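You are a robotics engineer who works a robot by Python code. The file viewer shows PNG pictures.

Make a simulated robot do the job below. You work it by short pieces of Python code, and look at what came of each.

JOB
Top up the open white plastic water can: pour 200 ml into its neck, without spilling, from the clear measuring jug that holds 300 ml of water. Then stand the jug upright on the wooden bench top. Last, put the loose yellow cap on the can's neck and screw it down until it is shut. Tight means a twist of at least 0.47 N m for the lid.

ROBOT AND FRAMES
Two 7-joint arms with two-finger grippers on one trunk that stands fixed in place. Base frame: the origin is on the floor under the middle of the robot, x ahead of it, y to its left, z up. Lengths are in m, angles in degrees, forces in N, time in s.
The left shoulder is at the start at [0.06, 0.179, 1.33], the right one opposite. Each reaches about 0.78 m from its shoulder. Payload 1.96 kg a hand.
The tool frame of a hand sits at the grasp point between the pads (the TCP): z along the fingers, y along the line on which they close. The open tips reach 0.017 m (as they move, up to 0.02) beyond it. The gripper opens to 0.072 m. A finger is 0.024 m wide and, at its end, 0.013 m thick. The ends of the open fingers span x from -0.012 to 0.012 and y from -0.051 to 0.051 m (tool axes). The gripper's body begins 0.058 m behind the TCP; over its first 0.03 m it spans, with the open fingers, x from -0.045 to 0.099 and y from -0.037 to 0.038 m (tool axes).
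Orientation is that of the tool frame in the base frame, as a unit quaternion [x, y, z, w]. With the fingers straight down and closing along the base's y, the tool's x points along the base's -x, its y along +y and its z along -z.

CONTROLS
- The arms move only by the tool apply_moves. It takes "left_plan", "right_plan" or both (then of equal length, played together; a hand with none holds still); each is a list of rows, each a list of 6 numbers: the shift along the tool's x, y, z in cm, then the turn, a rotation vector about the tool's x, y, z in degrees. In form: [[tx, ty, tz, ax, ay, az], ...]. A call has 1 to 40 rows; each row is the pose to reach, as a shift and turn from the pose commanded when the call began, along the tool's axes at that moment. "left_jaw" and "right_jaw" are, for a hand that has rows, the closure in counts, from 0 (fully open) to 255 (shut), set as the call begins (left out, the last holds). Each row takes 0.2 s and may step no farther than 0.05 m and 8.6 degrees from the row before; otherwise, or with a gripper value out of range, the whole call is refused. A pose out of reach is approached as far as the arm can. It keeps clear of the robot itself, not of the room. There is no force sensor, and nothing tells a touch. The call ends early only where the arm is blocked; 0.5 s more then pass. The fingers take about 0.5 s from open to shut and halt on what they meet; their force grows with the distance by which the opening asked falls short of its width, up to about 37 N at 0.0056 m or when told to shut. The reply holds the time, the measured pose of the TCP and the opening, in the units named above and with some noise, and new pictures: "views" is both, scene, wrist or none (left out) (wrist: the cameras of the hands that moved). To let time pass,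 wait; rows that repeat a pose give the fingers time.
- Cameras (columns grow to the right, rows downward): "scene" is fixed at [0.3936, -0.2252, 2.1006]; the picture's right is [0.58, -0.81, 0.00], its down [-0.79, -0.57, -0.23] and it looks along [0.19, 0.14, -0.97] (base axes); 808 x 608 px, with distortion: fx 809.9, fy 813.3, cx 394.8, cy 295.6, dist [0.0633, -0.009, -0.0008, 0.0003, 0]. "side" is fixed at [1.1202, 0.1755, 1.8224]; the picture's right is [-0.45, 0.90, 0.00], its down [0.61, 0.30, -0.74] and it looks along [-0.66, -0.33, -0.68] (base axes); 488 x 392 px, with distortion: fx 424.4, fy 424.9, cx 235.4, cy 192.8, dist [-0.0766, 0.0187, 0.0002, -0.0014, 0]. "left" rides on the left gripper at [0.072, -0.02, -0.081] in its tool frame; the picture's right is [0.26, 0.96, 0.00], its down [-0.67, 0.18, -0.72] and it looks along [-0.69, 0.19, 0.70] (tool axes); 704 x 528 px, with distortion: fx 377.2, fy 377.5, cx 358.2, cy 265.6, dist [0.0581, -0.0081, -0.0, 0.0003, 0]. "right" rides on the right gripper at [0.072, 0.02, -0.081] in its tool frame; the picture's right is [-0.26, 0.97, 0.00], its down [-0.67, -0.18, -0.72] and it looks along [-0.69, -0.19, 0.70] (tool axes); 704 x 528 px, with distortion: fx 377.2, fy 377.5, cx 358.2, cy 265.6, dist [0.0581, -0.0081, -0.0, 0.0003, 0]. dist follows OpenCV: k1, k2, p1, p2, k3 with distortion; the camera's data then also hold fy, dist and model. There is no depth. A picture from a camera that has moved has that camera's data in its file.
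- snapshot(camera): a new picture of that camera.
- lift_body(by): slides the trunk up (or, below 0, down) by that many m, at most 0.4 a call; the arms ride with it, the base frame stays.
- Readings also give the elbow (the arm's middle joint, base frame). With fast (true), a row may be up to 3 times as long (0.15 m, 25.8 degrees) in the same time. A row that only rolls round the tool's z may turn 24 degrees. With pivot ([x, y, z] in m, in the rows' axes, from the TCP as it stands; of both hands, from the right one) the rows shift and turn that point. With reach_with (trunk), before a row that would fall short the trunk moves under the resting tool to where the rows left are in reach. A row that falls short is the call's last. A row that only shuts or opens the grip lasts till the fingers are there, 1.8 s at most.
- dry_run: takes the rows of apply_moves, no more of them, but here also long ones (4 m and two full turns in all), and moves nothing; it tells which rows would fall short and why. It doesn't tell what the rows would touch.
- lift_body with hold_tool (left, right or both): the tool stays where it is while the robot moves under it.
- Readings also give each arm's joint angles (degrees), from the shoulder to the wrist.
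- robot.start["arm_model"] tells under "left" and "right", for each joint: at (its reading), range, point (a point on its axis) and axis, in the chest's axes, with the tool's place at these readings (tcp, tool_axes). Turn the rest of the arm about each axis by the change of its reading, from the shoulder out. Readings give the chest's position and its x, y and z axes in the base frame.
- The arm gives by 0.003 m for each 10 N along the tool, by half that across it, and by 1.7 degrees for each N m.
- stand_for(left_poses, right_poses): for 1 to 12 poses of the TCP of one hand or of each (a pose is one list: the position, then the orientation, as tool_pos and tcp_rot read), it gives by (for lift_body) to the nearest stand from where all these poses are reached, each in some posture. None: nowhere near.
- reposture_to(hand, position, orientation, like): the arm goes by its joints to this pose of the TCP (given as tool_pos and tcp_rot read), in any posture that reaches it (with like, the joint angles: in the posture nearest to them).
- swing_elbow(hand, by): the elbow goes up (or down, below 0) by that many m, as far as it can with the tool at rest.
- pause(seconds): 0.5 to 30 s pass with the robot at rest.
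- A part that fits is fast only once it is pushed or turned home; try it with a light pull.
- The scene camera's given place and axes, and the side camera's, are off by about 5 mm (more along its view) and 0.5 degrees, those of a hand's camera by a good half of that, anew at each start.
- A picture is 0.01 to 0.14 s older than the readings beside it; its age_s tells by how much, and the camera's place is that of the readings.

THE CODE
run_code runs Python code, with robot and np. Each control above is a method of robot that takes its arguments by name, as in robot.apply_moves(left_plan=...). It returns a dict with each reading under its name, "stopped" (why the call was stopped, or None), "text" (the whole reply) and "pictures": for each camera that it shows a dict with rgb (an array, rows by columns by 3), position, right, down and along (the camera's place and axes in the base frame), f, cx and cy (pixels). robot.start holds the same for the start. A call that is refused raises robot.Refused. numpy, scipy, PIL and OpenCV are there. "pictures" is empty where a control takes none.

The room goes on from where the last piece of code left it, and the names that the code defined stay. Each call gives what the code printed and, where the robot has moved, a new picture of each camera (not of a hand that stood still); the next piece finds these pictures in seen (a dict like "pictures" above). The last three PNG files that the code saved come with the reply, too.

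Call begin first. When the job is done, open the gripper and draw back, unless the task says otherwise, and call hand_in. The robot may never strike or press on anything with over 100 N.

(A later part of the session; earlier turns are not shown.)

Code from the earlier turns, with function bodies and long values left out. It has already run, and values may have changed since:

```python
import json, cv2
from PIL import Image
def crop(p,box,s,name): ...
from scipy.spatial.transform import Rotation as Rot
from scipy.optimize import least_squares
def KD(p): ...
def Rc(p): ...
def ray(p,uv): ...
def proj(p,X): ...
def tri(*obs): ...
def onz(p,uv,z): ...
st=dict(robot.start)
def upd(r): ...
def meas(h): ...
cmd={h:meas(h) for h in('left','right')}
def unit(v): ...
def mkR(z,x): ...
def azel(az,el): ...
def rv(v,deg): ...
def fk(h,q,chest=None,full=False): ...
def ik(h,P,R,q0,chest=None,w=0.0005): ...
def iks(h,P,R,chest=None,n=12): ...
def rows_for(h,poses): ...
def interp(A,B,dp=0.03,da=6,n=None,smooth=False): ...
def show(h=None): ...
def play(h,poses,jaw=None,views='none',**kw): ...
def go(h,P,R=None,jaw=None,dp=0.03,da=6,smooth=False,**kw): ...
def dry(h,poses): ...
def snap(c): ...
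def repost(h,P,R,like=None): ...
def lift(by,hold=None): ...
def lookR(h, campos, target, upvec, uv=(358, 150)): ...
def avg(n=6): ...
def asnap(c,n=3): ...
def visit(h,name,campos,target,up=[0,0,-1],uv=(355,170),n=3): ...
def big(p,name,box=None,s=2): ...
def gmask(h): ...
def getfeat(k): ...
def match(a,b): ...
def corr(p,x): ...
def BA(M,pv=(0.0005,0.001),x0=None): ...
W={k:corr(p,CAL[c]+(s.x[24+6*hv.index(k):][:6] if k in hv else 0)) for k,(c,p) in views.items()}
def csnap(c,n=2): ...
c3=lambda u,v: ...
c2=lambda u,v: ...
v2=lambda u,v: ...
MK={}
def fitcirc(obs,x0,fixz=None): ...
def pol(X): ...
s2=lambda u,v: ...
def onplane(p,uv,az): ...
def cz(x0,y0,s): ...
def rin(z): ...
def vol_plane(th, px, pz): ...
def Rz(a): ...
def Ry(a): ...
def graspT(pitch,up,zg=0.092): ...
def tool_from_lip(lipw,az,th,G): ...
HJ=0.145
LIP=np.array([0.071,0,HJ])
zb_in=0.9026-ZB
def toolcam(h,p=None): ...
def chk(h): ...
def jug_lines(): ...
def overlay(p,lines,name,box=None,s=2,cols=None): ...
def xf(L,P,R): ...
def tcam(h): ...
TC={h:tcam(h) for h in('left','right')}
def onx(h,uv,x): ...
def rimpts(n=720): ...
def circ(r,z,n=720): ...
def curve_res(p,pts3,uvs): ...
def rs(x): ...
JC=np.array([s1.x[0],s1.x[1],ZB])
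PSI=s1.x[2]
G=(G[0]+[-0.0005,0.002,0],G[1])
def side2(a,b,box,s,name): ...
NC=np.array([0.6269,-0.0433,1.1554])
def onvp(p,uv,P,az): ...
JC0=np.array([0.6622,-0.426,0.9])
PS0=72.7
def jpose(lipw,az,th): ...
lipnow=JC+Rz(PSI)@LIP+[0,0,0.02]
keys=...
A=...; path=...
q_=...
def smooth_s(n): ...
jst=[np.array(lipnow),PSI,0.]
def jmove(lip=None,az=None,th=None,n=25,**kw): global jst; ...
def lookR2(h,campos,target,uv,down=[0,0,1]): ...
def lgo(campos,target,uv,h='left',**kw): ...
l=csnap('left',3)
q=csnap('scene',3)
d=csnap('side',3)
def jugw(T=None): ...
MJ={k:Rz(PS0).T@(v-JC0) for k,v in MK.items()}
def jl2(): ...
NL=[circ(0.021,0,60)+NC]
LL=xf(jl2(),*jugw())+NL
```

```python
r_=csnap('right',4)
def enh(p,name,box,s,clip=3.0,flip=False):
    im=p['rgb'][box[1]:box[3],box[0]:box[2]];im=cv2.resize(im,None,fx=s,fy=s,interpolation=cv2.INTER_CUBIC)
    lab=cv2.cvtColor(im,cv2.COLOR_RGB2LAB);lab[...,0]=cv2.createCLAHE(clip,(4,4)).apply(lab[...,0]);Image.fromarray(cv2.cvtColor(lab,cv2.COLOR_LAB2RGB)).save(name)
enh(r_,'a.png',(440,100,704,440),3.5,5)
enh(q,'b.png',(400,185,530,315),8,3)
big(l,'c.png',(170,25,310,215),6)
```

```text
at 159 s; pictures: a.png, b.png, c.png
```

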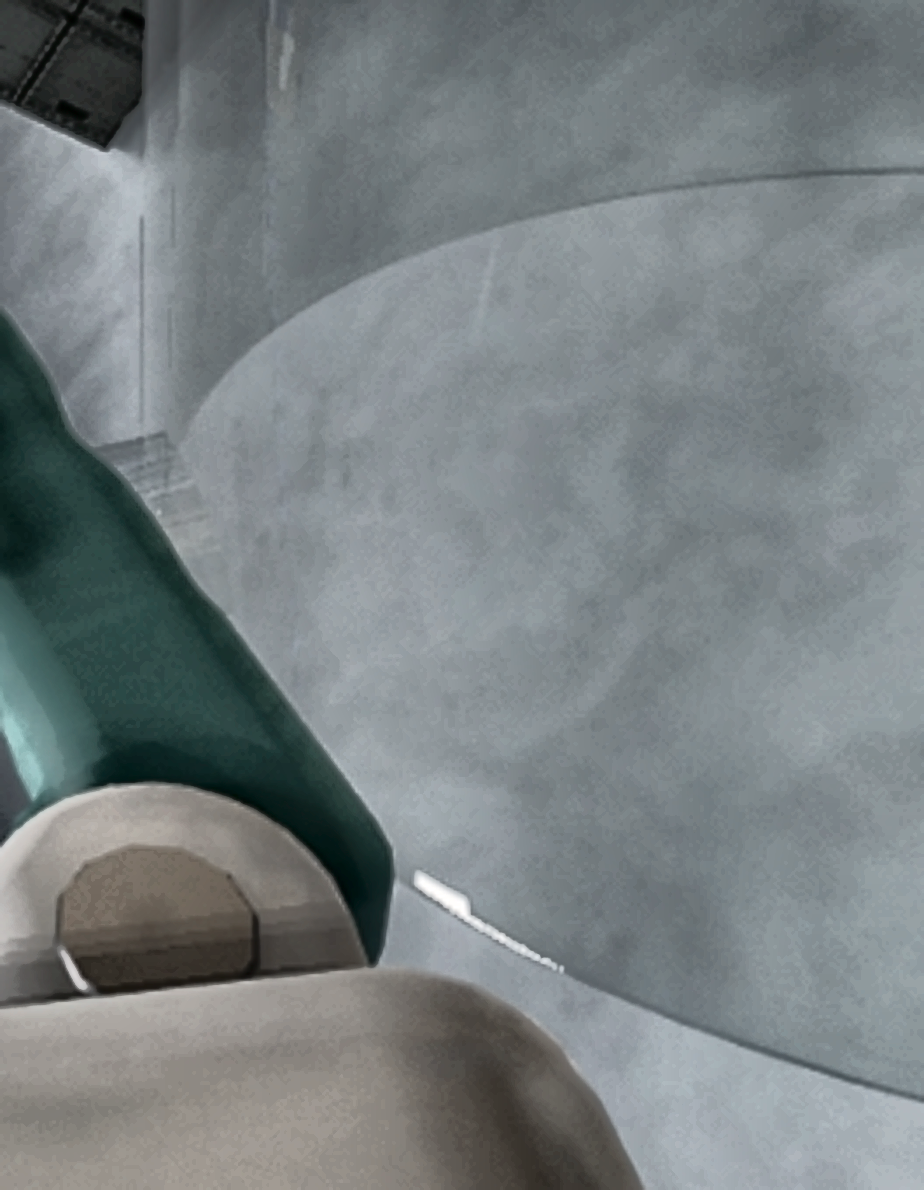

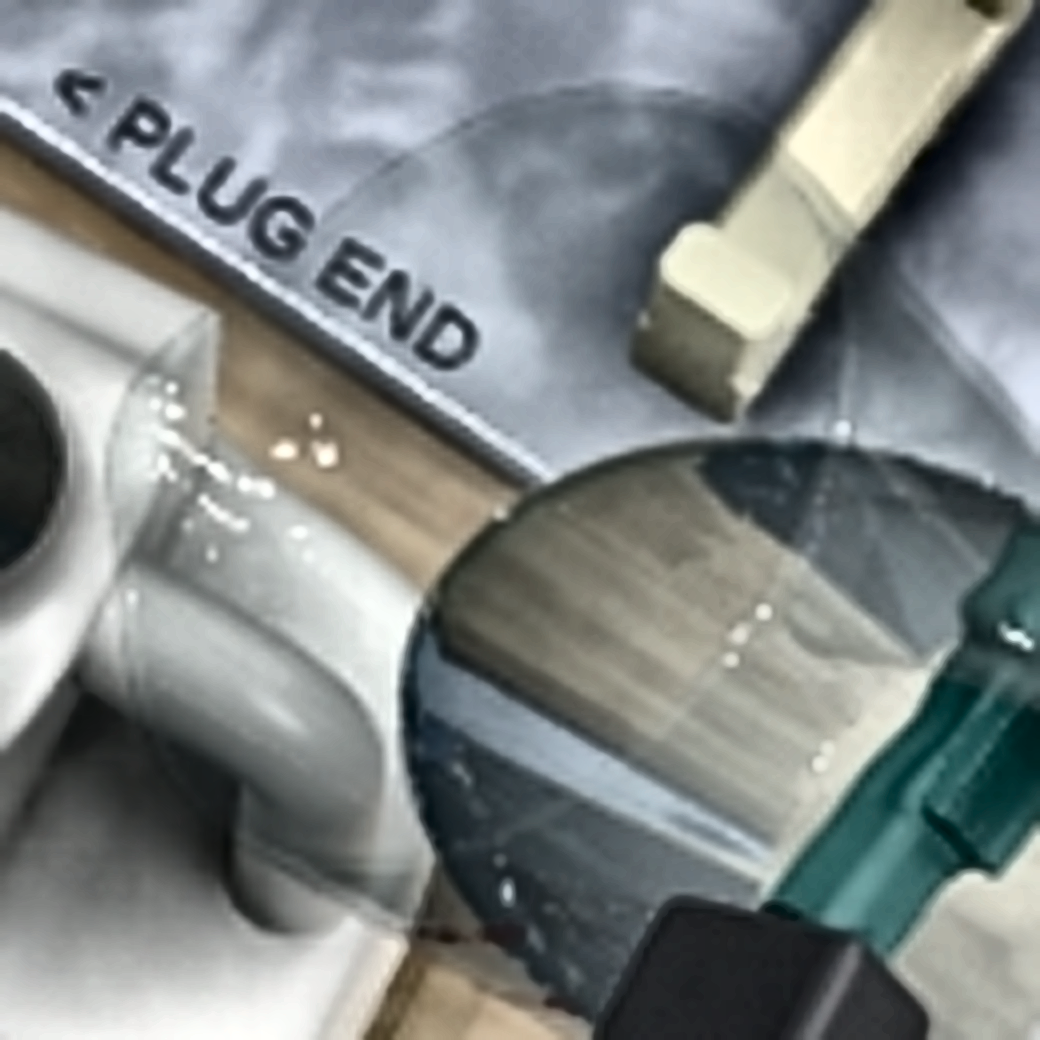

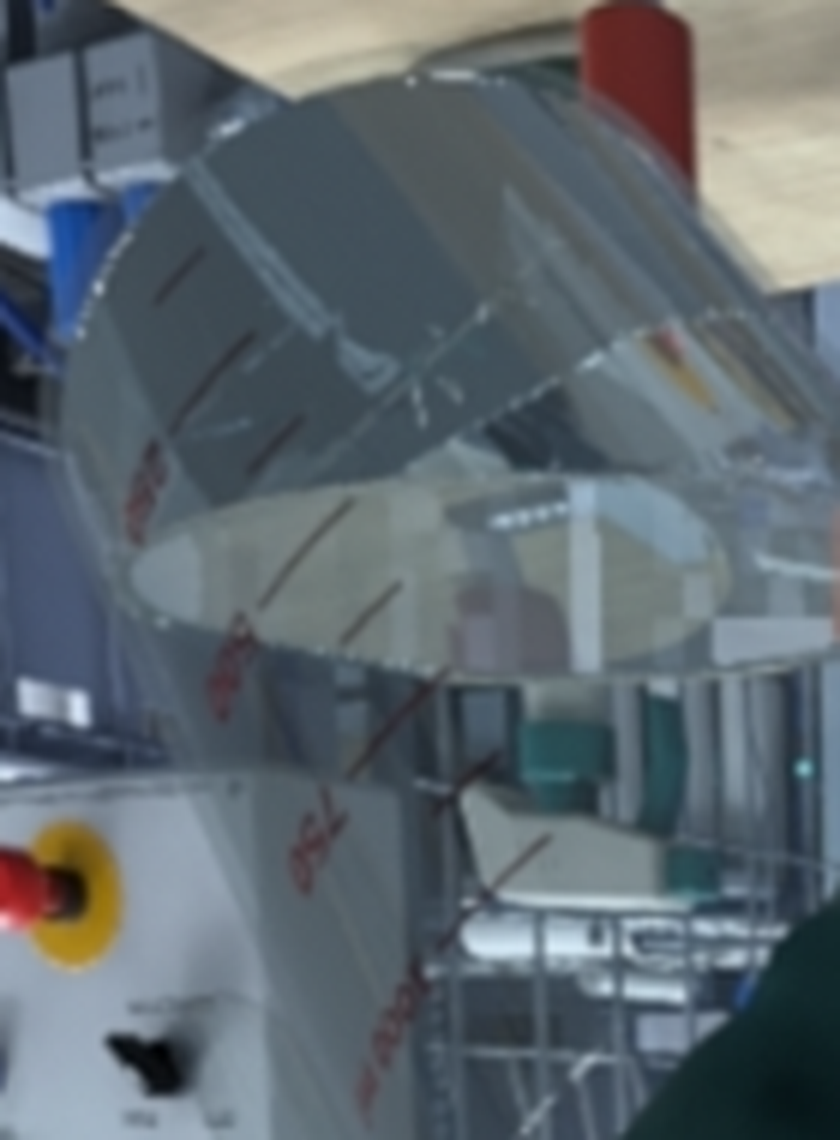

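```python
RIM=rimpts(1440)
def jR(x): return Rz(x[3])@Ry(x[4])@Rz(x[5])
def jP(x): return np.array(x[:3])-jR(x)@LIP
def fitjug(x0,curves,points,prior=None):
    def rs(x):
        R=jR(x);P=jP(x);o=[]
        for p,uv,w in curves:o.append(curve_res(p,RIM@R.T+P,uv)*w)
        for p,k,uv,w in points:o.append((proj(p,MJ[k]@R.T+P)[0]-uv)*w)
        if prior is not None:o.append((x-x0)/prior)
        return np.concatenate(o)
    s=least_squares(rs,np.array(x0,float),x_scale=[.001]*3+[1]*3,loss='soft_l1',diff_step=None)
    sd=np.sqrt(np.diag(np.linalg.inv(s.jac.T@s.jac)));print('fit',s.x,'sd',sd);print(np.round(s.fun,1));return s.x
f=cz(170,25,6);pts=[(l,k,f(*u),1.) for k,u in dict({'125a':(156,303),'125b':(204,249),'250a':(170,434),'250b':(254,332),'500a':(259,607),'500b':(354,498),'750a':(347,779),'750b':(451,667),'1000b':(553,833)}).items()]
f=cz(400,185,8);cs=[(q,[f(*u) for u in[(335,207),(400,155),(480,110),(590,85),(690,97),(845,430),(765,611),(731,660),(190,325),(130,385),(107,460),(112,560),(130,680)]],1.5)]
f=cz(440,100,3.5);cs+=[(r_,[f(*u) for u in[(190,420),(270,330),(400,262),(560,213),(720,182),(900,170),(400,880),(560,972),(700,1030),(900,1095)]],0.3)]
f=cz(150,150,6);cs+=[(d,[f(*u) for u in[(190,370),(200,415),(478,415),(490,450),(501,495),(505,520)]],1.)]
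x=fitjug(np.r_[jst[0],jst[1],jst[2],0],cs,pts);print('nominal',jst)
LL=xf(jl2(),jP(x),jR(x))+NL
overlay(l,LL,'a.png',(150,0,520,260),3.5);overlay(q,LL,'b.png',(360,190,560,380),5);overlay(d,LL,'c.png',(130,150,300,290),6)
```

```text
fit [  0.6418  -0.0702   1.2047 103.5714  41.6762  -7.2766] sd [0.0008 0.0003 0.0006 0.546  0.3506 0.5775]
[-1.  -0.1  0.5 -0.2 -1.   1.5  1.4  1.6 -1.1  0.   2.5  1.8  0.4  0.6  0.1  0.2  0.1 -0.3 -0.4  0.1 -0.1  0.1  0.1 -0.5 -0.6 -0.7 -0.1  0.4  0.4  0.2 -0.6
  0.4 -0.4 -0.8 -0.5  1.1 -0.2 -0.7 -0.3 -0.5  0.5 -0.6 -0.6 -0.7  0.3 -1.3  0.7]
nominal [array([ 0.632, -0.075,  1.205]), 100, 42]
at 159 s; pictures: a.png, b.png, c.png
```

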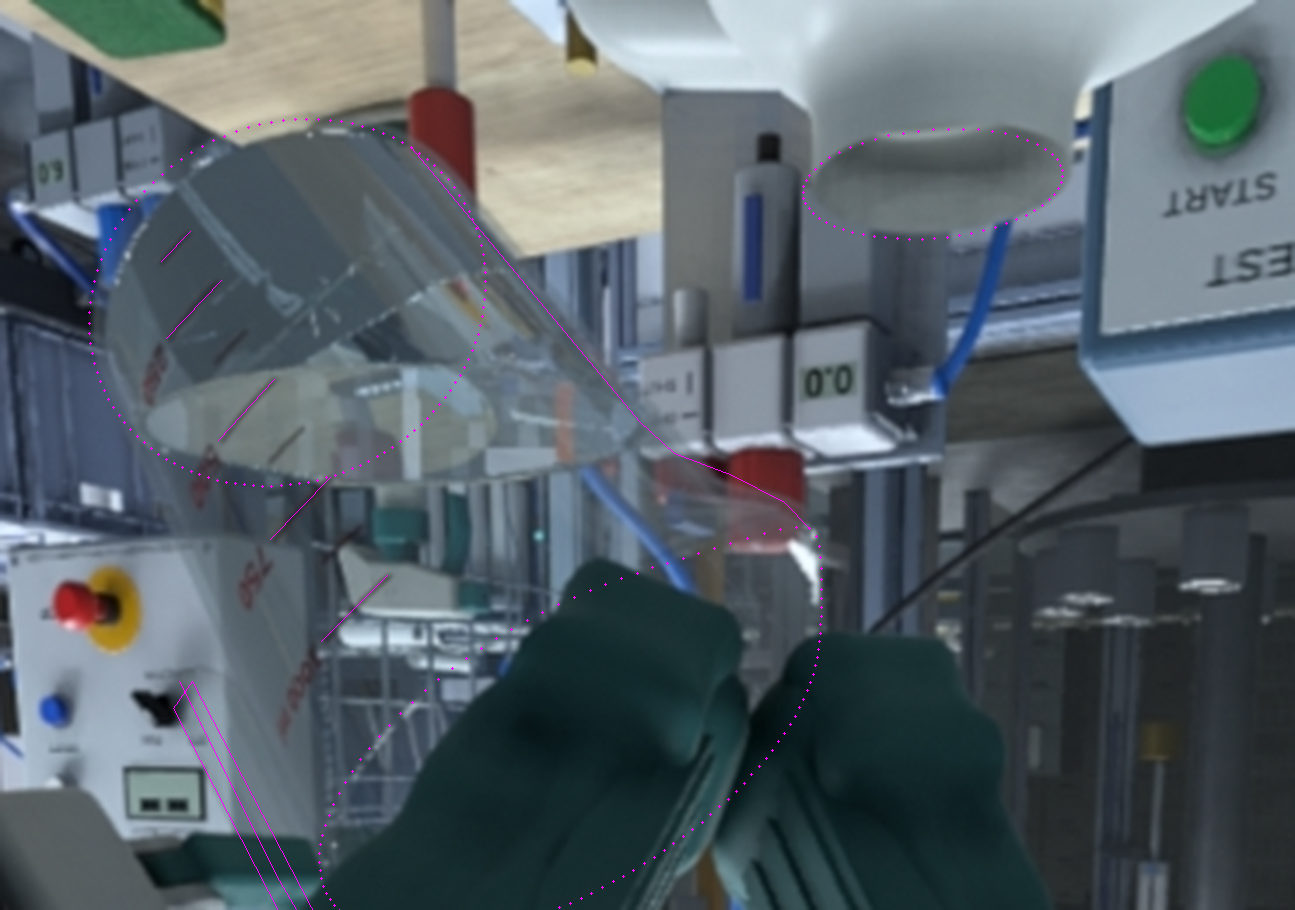

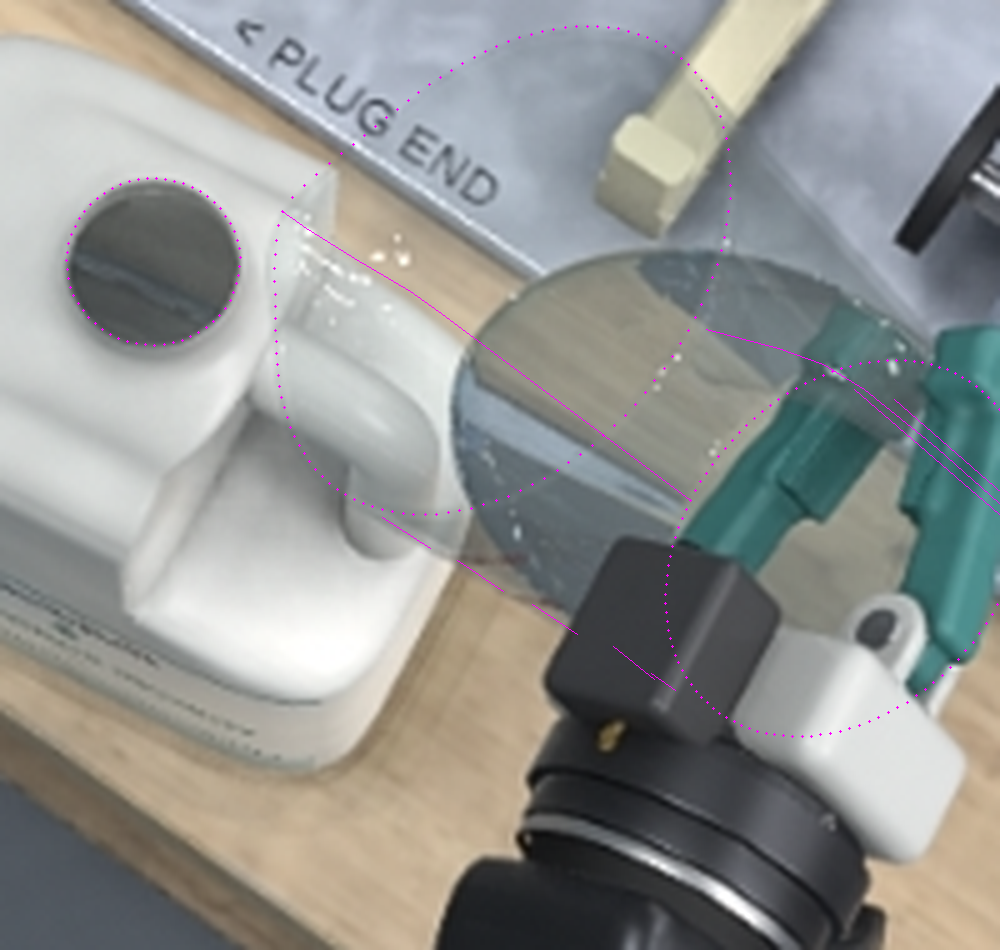

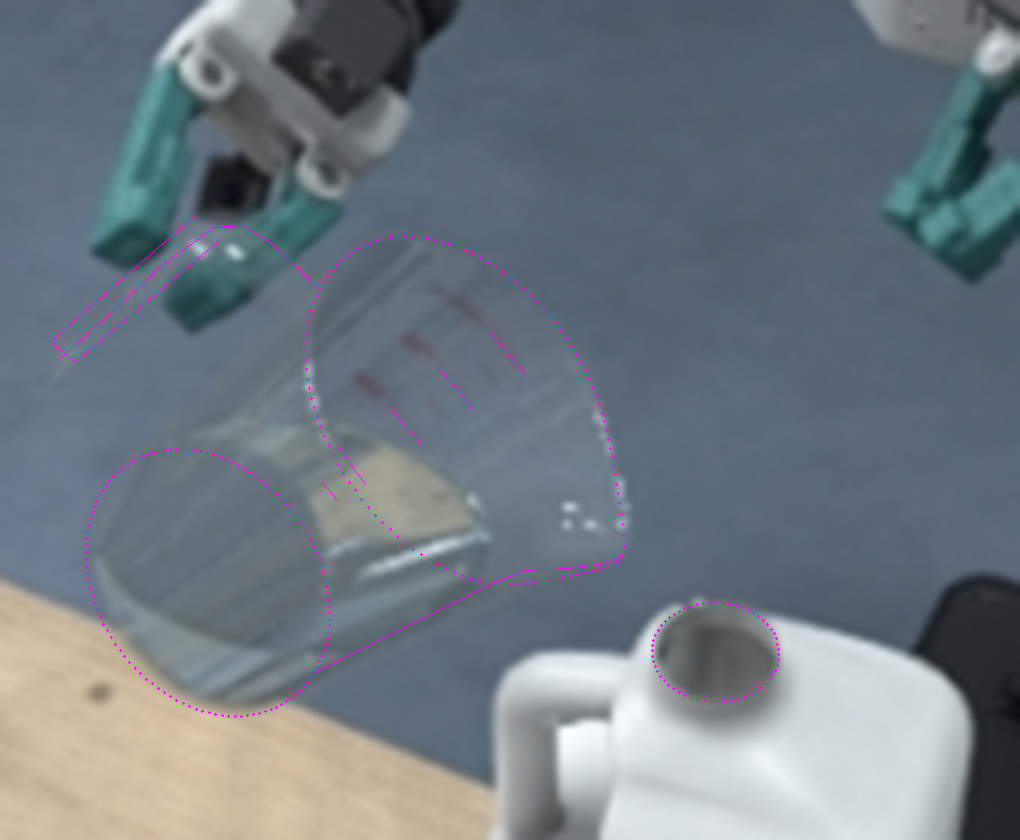

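```python
def setG(x):
    global G,jst
    P,R=cmd['right'];Rj=jR(x);G=(Rj.T@(P-jP(x)),Rj.T@R);jst=[np.array(x[:3]),x[3],x[4]];print('G',G[0],np.degrees(Rot.from_matrix(G[1]@G0[1].T).as_rotvec()))
G0=G;setG(x);x1=x.copy()
# inner shape with the spout, for the water volume
def bumpz(z): u=np.clip((z-0.098)/(0.143-0.098),0,1);return u*u*(3-2*u)
def bumpa(a): return 0.0118*np.exp(-(np.abs(np.degrees(a))/17.)**1.5)
def rinner(a,z): return rin(z)+bumpz(z)*bumpa(a)
gx,gy,gz3=np.meshgrid(np.arange(-0.06,0.075,0.001)+.0005,np.arange(-0.06,0.06,0.001)+.0005,np.arange(zb_in+.0005,HJ,0.001),indexing='ij')
m=np.hypot(gx,gy)<rinner(np.arctan2(gy,gx),gz3);VOX=np.c_[gx[m],gy[m],gz3[m]]
def level_for(R,ml): h=VOX@R[2];return np.partition(h,int(ml*1000))[int(ml*1000)]
def vol_at(R,h): return ((VOX@R[2])<h).sum()/1000
def waterline(R,h):
    out=[]
    zz=np.linspace(zb_in,HJ,300)
    for a in np.radians(np.arange(-180,180,3)):
        r=rinner(a,zz);p=np.c_[r*np.cos(a),r*np.sin(a),zz];e=p@R[2]-h;i=np.where(np.diff(np.sign(e)))[0]
        for k in i: out.append(p[k]+(p[k+1]-p[k])*e[k]/(e[k]-e[k+1]))
    return np.array(out)
R=jR(x);h=level_for(R,300);overlay(l,xf([waterline(R,h)],jP(x),R),'c.png',(150,0,420,200),4)
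for th in range(54,76,2):
    R=Ry(th);prof=np.c_[rinner(0.,np.linspace(0.08,HJ,60)),np.zeros(60),np.linspace(0.08,HJ,60)];print(th,round(vol_at(R,(prof@R[2]).max())),round(vol_at(R,prof[-1]@R[2])))
# untwist smoothly
B=jpose([0.630,-0.058,1.185],100,48);path=interp(cmd['right'],B,n=25,smooth=True);r=dry('right',path)
play('right',path);jst=[np.array([0.630,-0.058,1.185]),100,48];upd(robot.pause(seconds=2));show('right')
l=csnap('left',3);q=csnap('scene',3);d=csnap('side',3);r_=csnap('right',3)
def jall(P,R,ml=None):
    return xf(jl2()+([waterline(R,level_for(R,ml))] if ml else []),P,R)+NL
LL=jall(*jugw(),300)
overlay(l,LL,'a.png',(180,0,480,220),4.5);overlay(q,LL,'b.png',(360,190,520,340),6)
```

```text
G [-0.0978  0.0002  0.1139] [2.3573 0.4743 4.6148]
54 398 398
56 351 351
58 305 305
60 263 263
62 222 222
64 184 184
66 149 149
68 116 116
70 87 87
72 66 62
74 52 40
every row is in reach
right [ 0.654  -0.1911  1.2887] z [ 0.9807  0.1404 -0.136 ] x [ 0.0184 -0.759  -0.6509] w 0.0098 q [-40.2, 33.2, -57.1, 103.1, -34.3, -40.4, 5.0] err mm [ 0.6  0.9 -0.9] deg [-0.2  0.1 -0.1] chest 1.2249 t 166.9
at 167 s; pictures: scene, right, side, c.png, a.png, b.png
```

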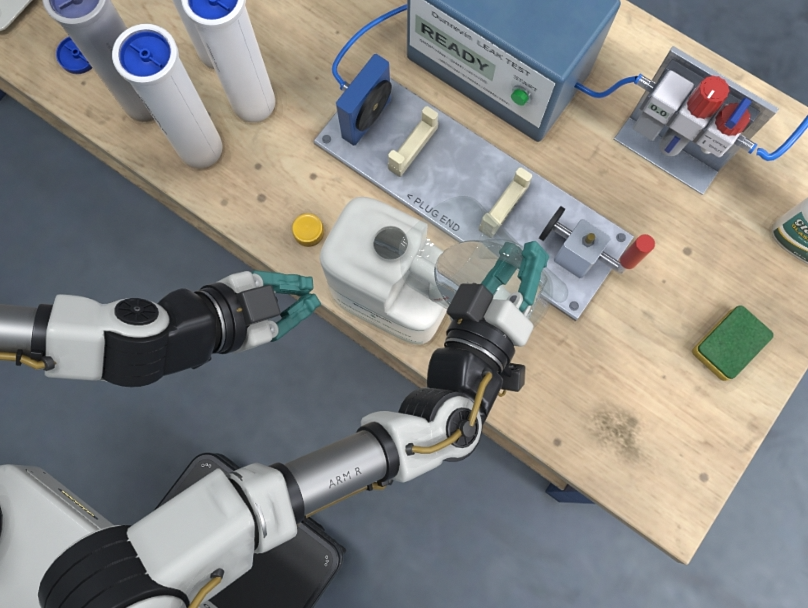

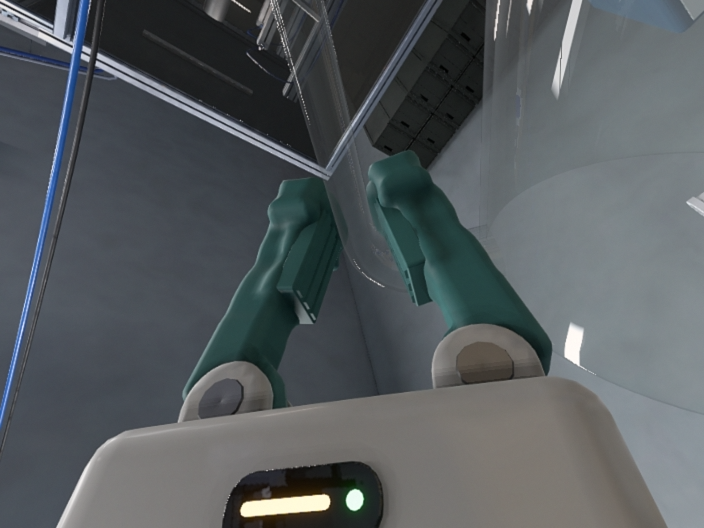

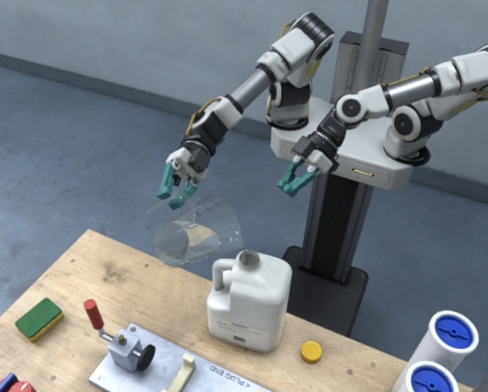

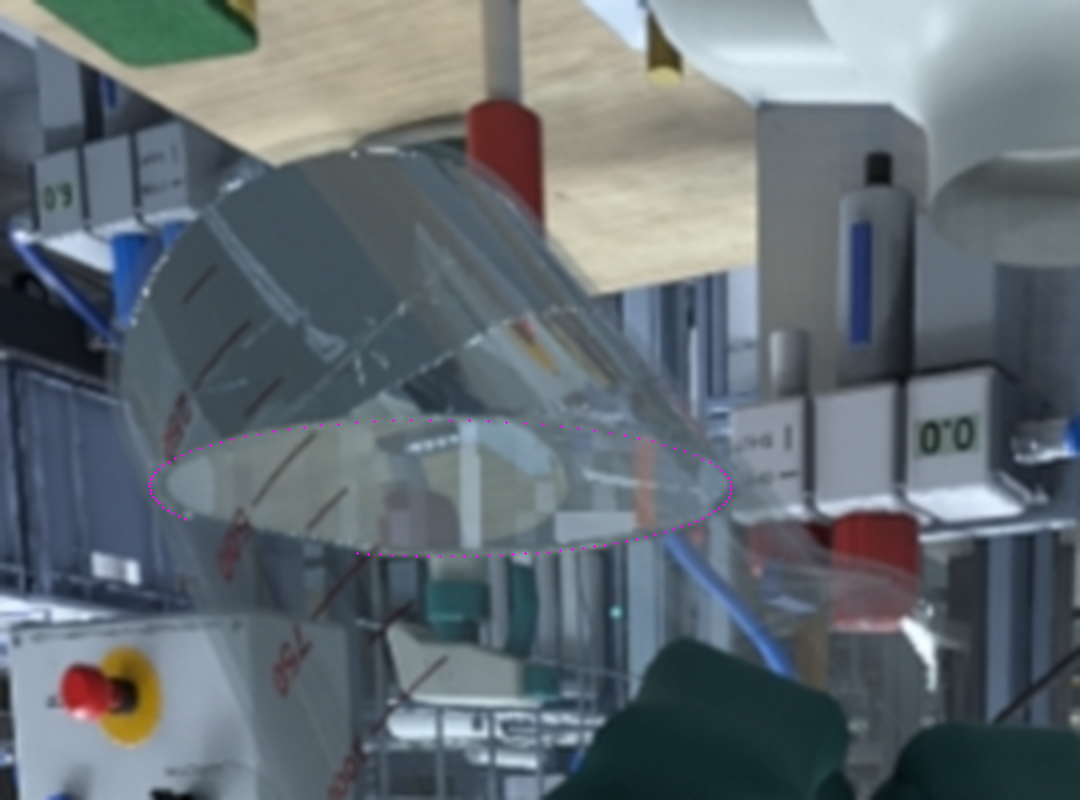

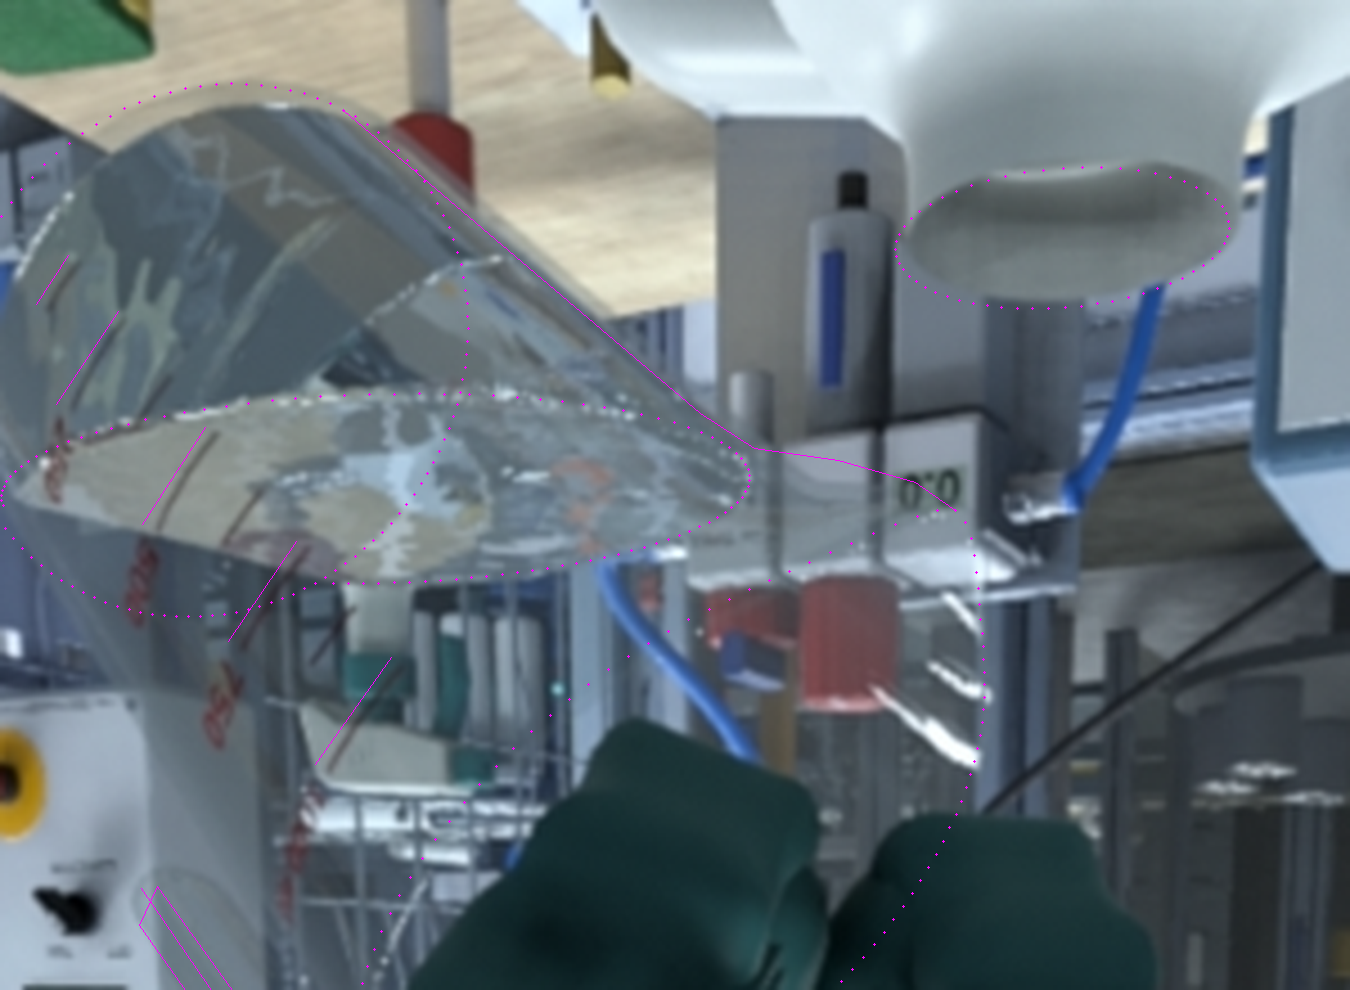

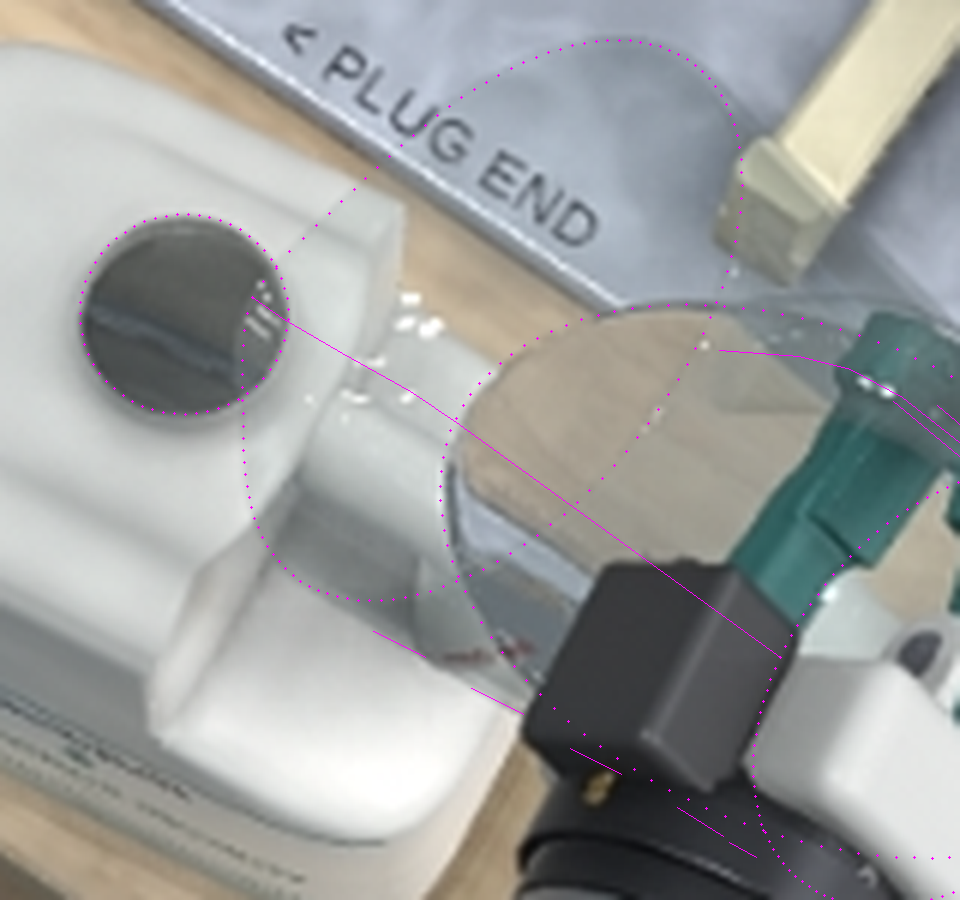

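```python
f=cz(180,0,4.5);pts=[(l,k,f(*u),1.) for k,u in dict({'125a':(48,308),'125b':(77,262),'250b':(128,316),'500a':(157,530),'500b':(219,432),'750a':(243,648),'750b':(307,549),'1000a':(331,770),'1000b':(403,663)}).items()]
cs=[(l,[f(*u) for u in[(982,630),(990,692),(978,763),(425,885),(400,930),(860,545),(940,520)]],0.7)]
f=cz(360,190,6);cs+=[(q,[f(*u) for u in[(236,350),(250,298),(272,270),(735,270),(705,344),(650,425),(610,37),(520,60)]],1.2)]
x=fitjug(np.r_[jst[0],jst[1],jst[2],0],cs,pts,prior=np.array([.002]*3+[1]*3));print(jst)
setG(x)
jst=[np.array([0.629,-0.052,1.168]),100,54]
path=interp(cmd['right'],jpose(*jst),n=22,smooth=True);play('right',path);upd(robot.pause(seconds=3));show('right')
def look(ml=None,n=2,T=None):
    global l,q,d,r_
    l=csnap('left',n);q=csnap('scene',n)
    LL=jall(*(jugw() if T is None else T),ml)
    overlay(l,LL,'a.png',(180,0,480,200),4.5);overlay(q,LL,'b.png',(360,190,500,320),7)
look(300)
```

```text
fit [ 0.6319 -0.0578  1.1853 99.5707 47.6848  0.7186] sd [0.0007 0.0004 0.0006 0.3613 0.2521 0.7084]
[-0.8 -0.  -0.2 -0.5 -0.4  0.6 -0.3  2.3  0.7 -0.3  0.2  0.6  0.4 -1.1 -0.3 -0.1  0.1  0.3 -0.6  0.2  0.  -0.5 -0.1 -0.6  0.2 -0.4 -0.2  0.3 -0.1 -0.6  0.
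  0.1  0.4  0.9  0.1  0.2 -0.4 -0.3  0.7]
[array([ 0.63 , -0.058,  1.185]), 100, 48]
G [-0.0976  0.0032  0.1146] [2.0557 0.7951 4.1764]
right [ 0.6471 -0.1734  1.2864] z [ 0.9845  0.125  -0.1227] x [ 0.0328 -0.8195 -0.5722] w 0.0098 q [-45.8, 33.7, -60.0, 105.6, -28.7, -39.6, -3.9] err mm [-0.2  1.  -0.2] deg [ 0.3  0.2 -0.3] chest 1.2251 t 174.5
at 174 s; pictures: scene, right, side, a.png, b.png
```

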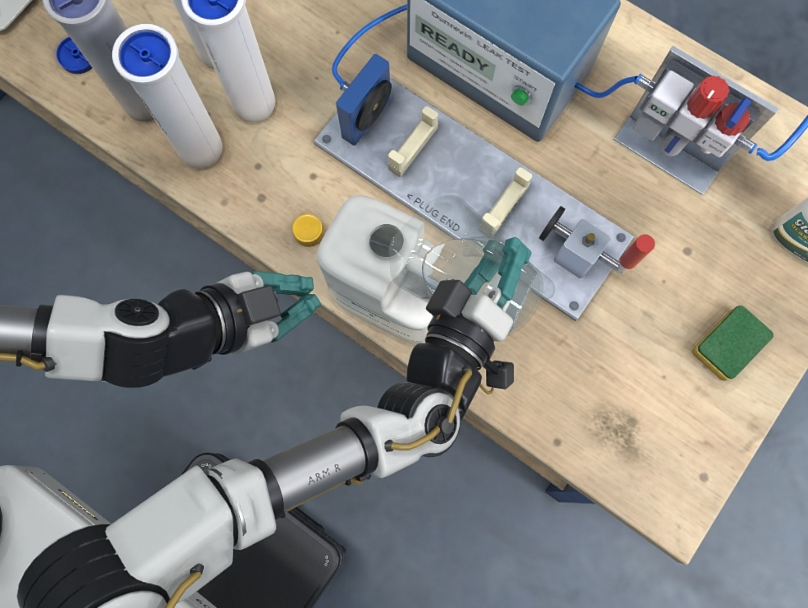

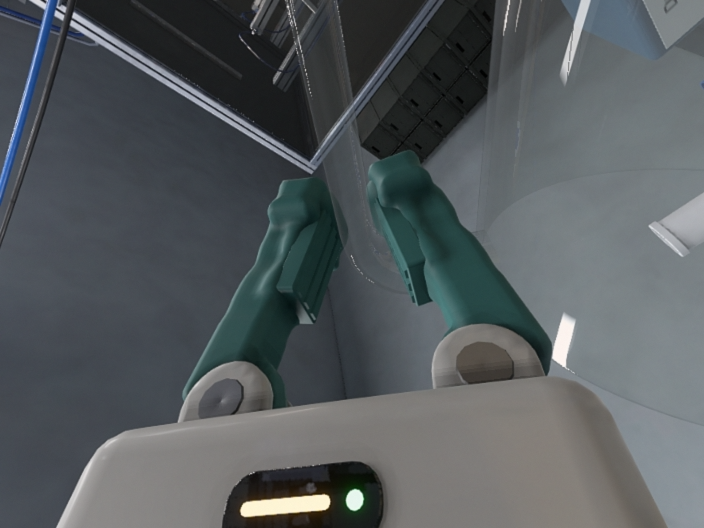

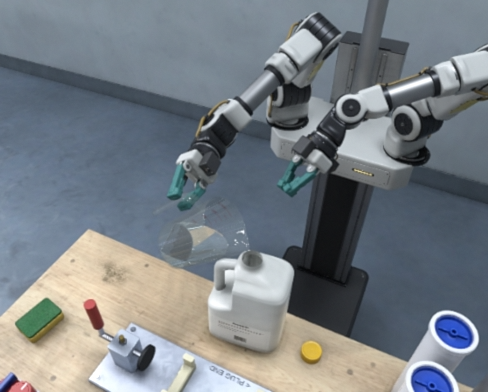

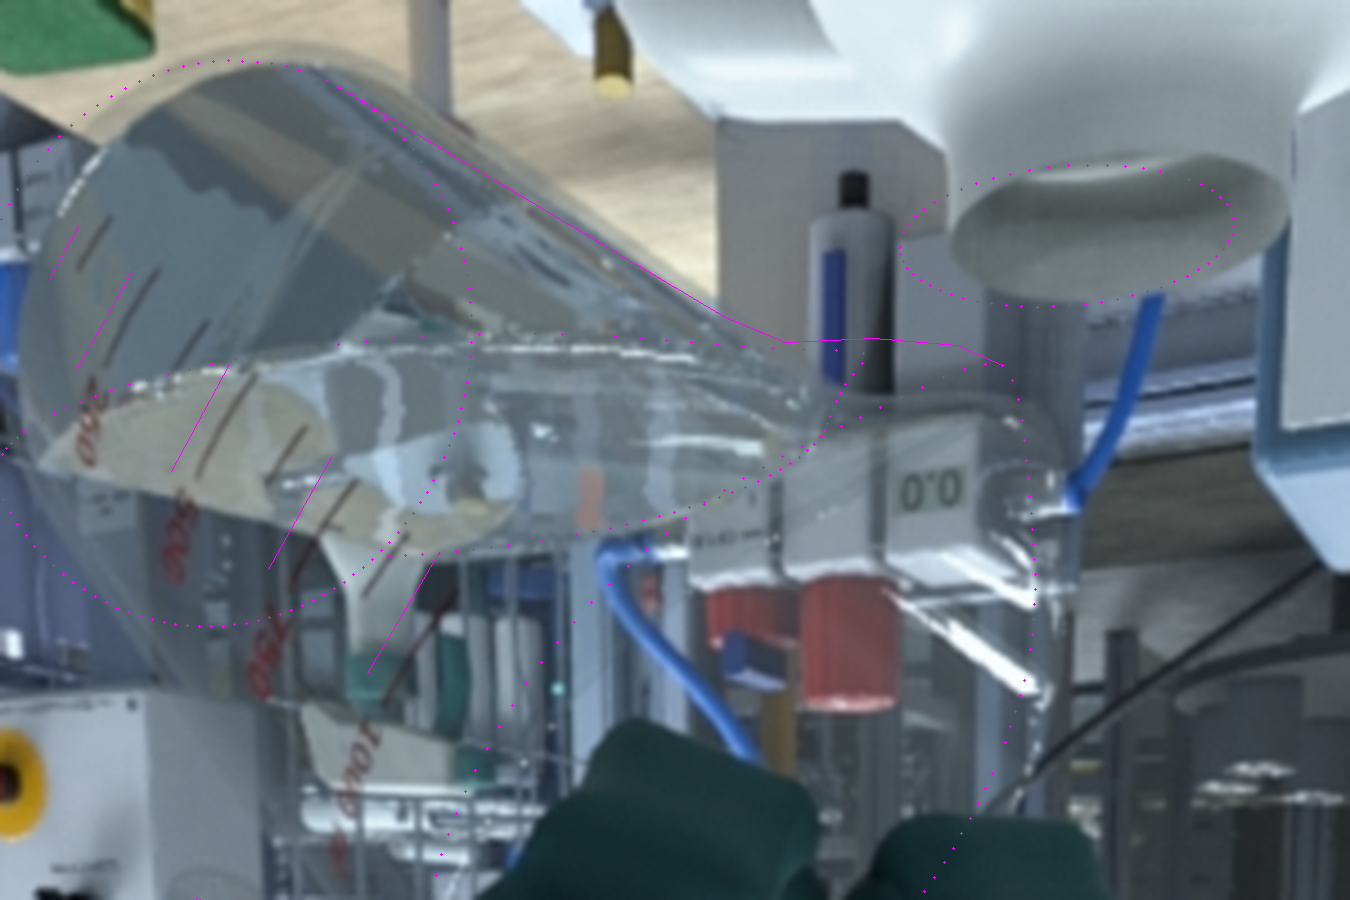

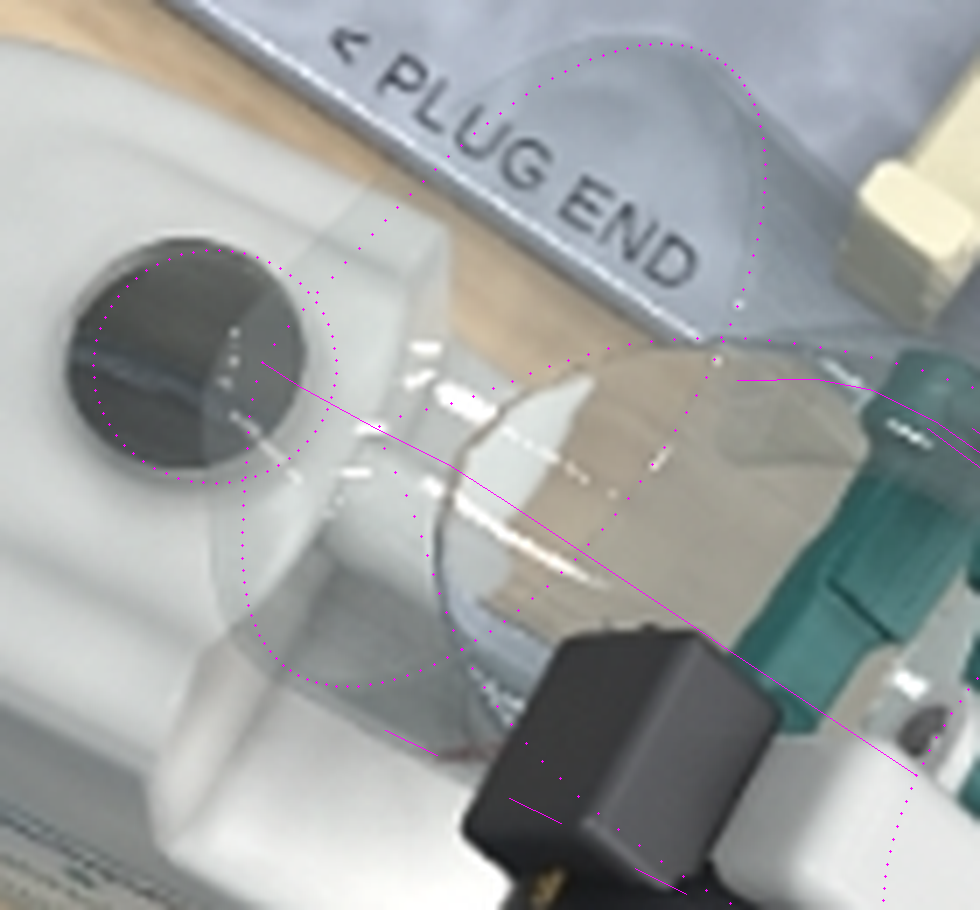

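```python
d=csnap('side',3);q=csnap('scene',3);r_=csnap('right',3);stateC=(l,q,d,r_)
side2(W['D'],d,(195,235,305,365),4.5,'a.png');side2(W['S'],q,(310,185,470,355),3,'b.png')
big(d,'c.png',(150,190,300,300),8)
```

```text
at 174 s; pictures: a.png, b.png, c.png
```

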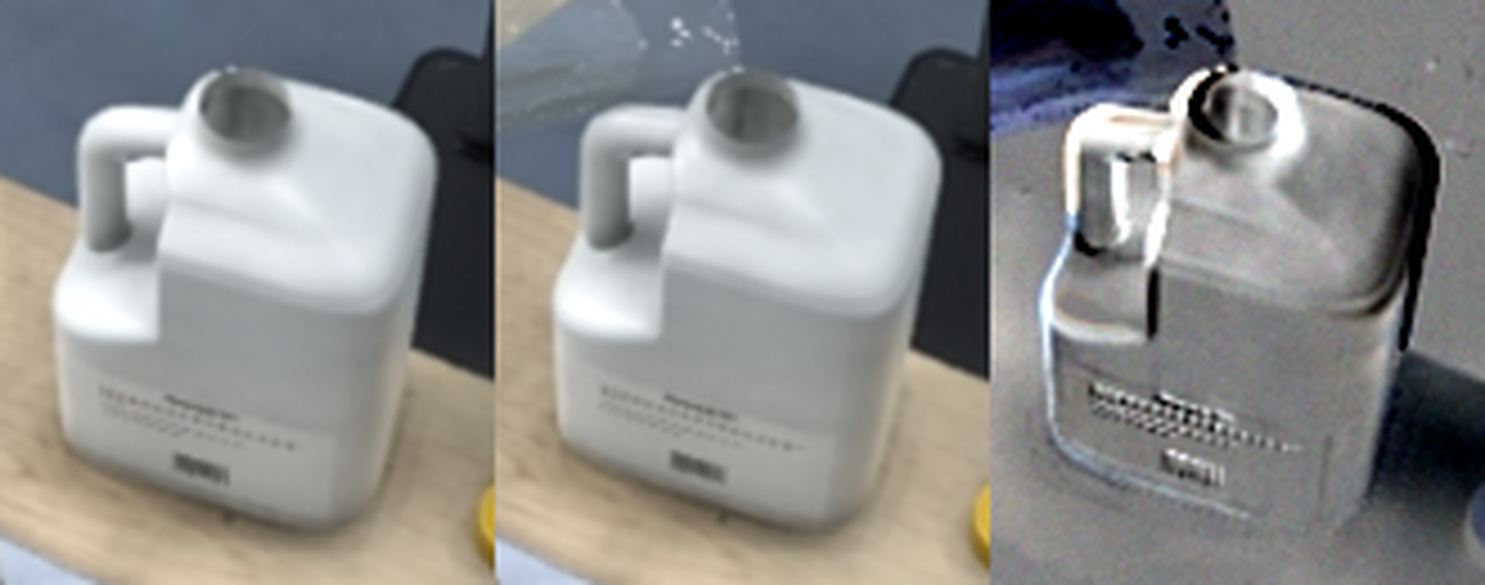

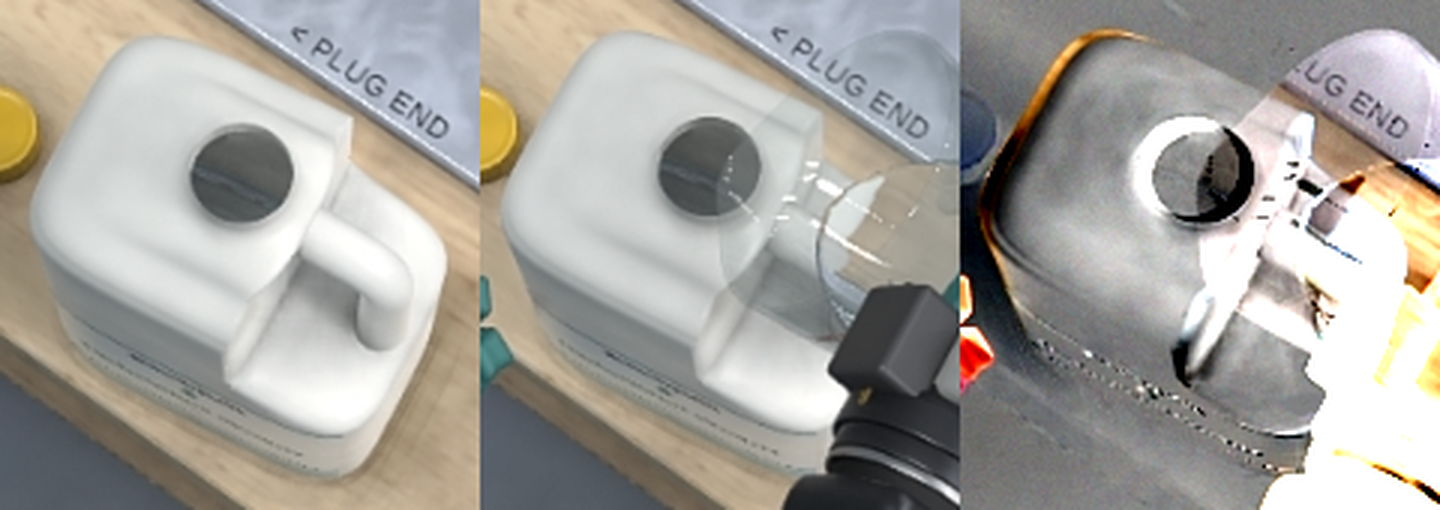

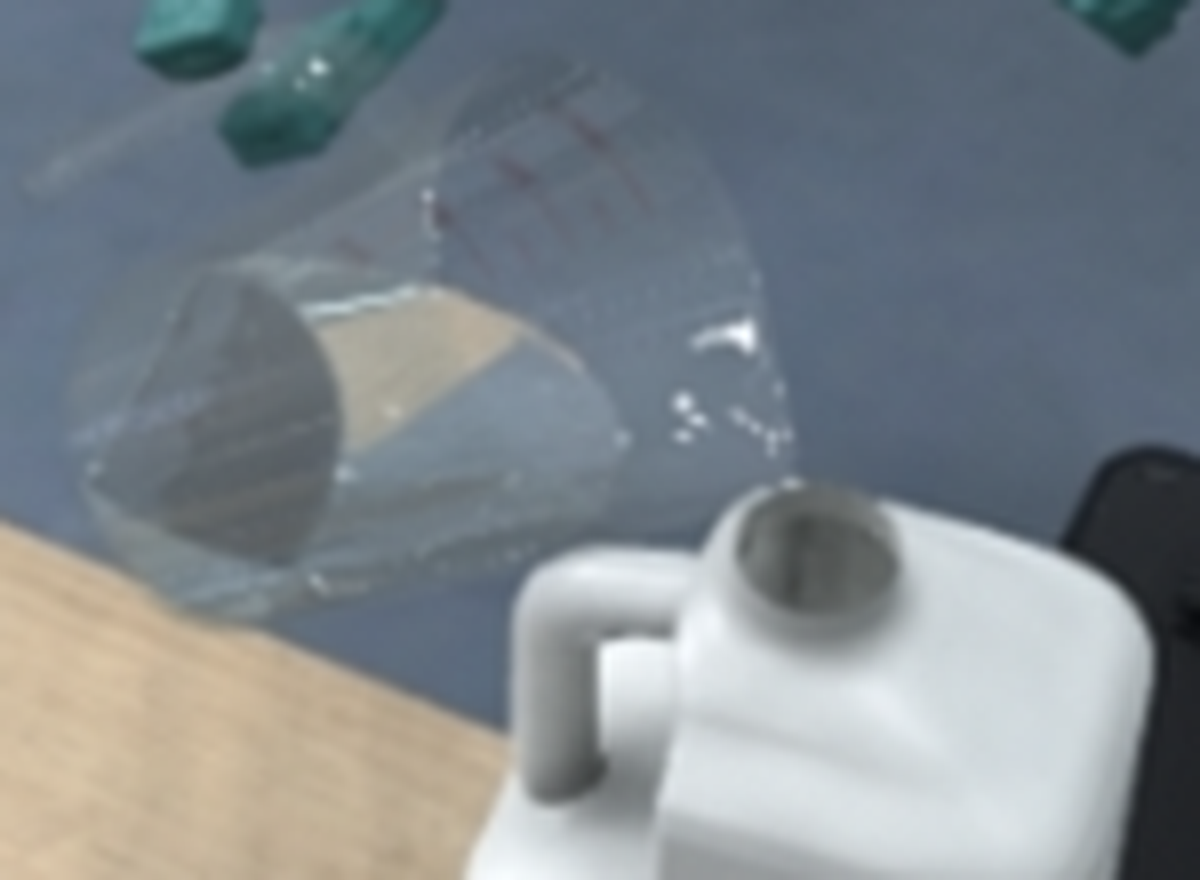

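```python
l,q,d,r_=stateC
f=cz(180,0,4.5);pts=[(l,k,f(*u),1.) for k,u in dict({'125a':(79,270),'125b':(110,217),'250a':(105,368),'250b':(160,268),'500a':(197,478),'500b':(255,373),'750a':(292,588),'750b':(356,480),'1000a':(384,703),'1000b':(456,592)}).items()]
cs=[]
f=cz(360,190,7);cs+=[(q,[f(*u) for u in[(203,420),(225,340),(255,298),(738,303),(717,360),(657,463),(650,35),(560,55),(212,550)]],1.2)]
f=cz(150,190,8);cs+=[(d,[f(*u) for u in[(428,197),(435,235),(757,280),(779,390),(789,437)]],1.)]
cs+=[(r_,[(520,200),(560,180),(600,172),(650,170),(700,174),(560,366),(620,398),(700,424)],0.2)]
xc=fitjug(np.r_[jst[0]+[0,0.003,0.007],jst[1],jst[2]-3,0],cs,pts);print(jst)
overlay(l,jall(jP(xc),jR(xc),300),'c.png',(180,0,480,200),4.5)
jmove([0.630,-0.058,1.187],100,50,n=20);upd(robot.pause(seconds=3));show('right')
look(300)
```

```text
fit [  0.6268  -0.046    1.1768 100.8383  50.482   -0.7391] sd [0.0009 0.0003 0.0006 0.3989 0.259  0.7461]
[ 1.7 -0.1 -0.   0.3  0.6  0.6 -1.  -1.8  0.3 -0.  -1.1 -0.1  0.   0.4  0.  -0.6 -0.5 -0.1  0.6 -0.3 -0.4  0.1  0.  -0.5  0.1 -0.3 -0.8 -0.4  0.7 -0.1 -0.9
  0.1  0.3  0.2 -1.4  0.3 -0.1  0.2 -0.8  0.8  0.6 -0.5]
[array([ 0.629, -0.052,  1.168]), 100, 54]
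right [ 0.6512 -0.1859  1.2958] z [ 0.9824  0.1405 -0.123 ] x [ 0.0345 -0.784  -0.6198] w 0.0098 q [-42.0, 32.0, -58.0, 104.0, -33.7, -40.0, 1.5] err mm [ 1.5  2.3 -0.8] deg [-0.3 -0.   0.2] chest 1.2249 t 181.6
at 182 s; pictures: scene, right, side, c.png, a.png, b.png
```

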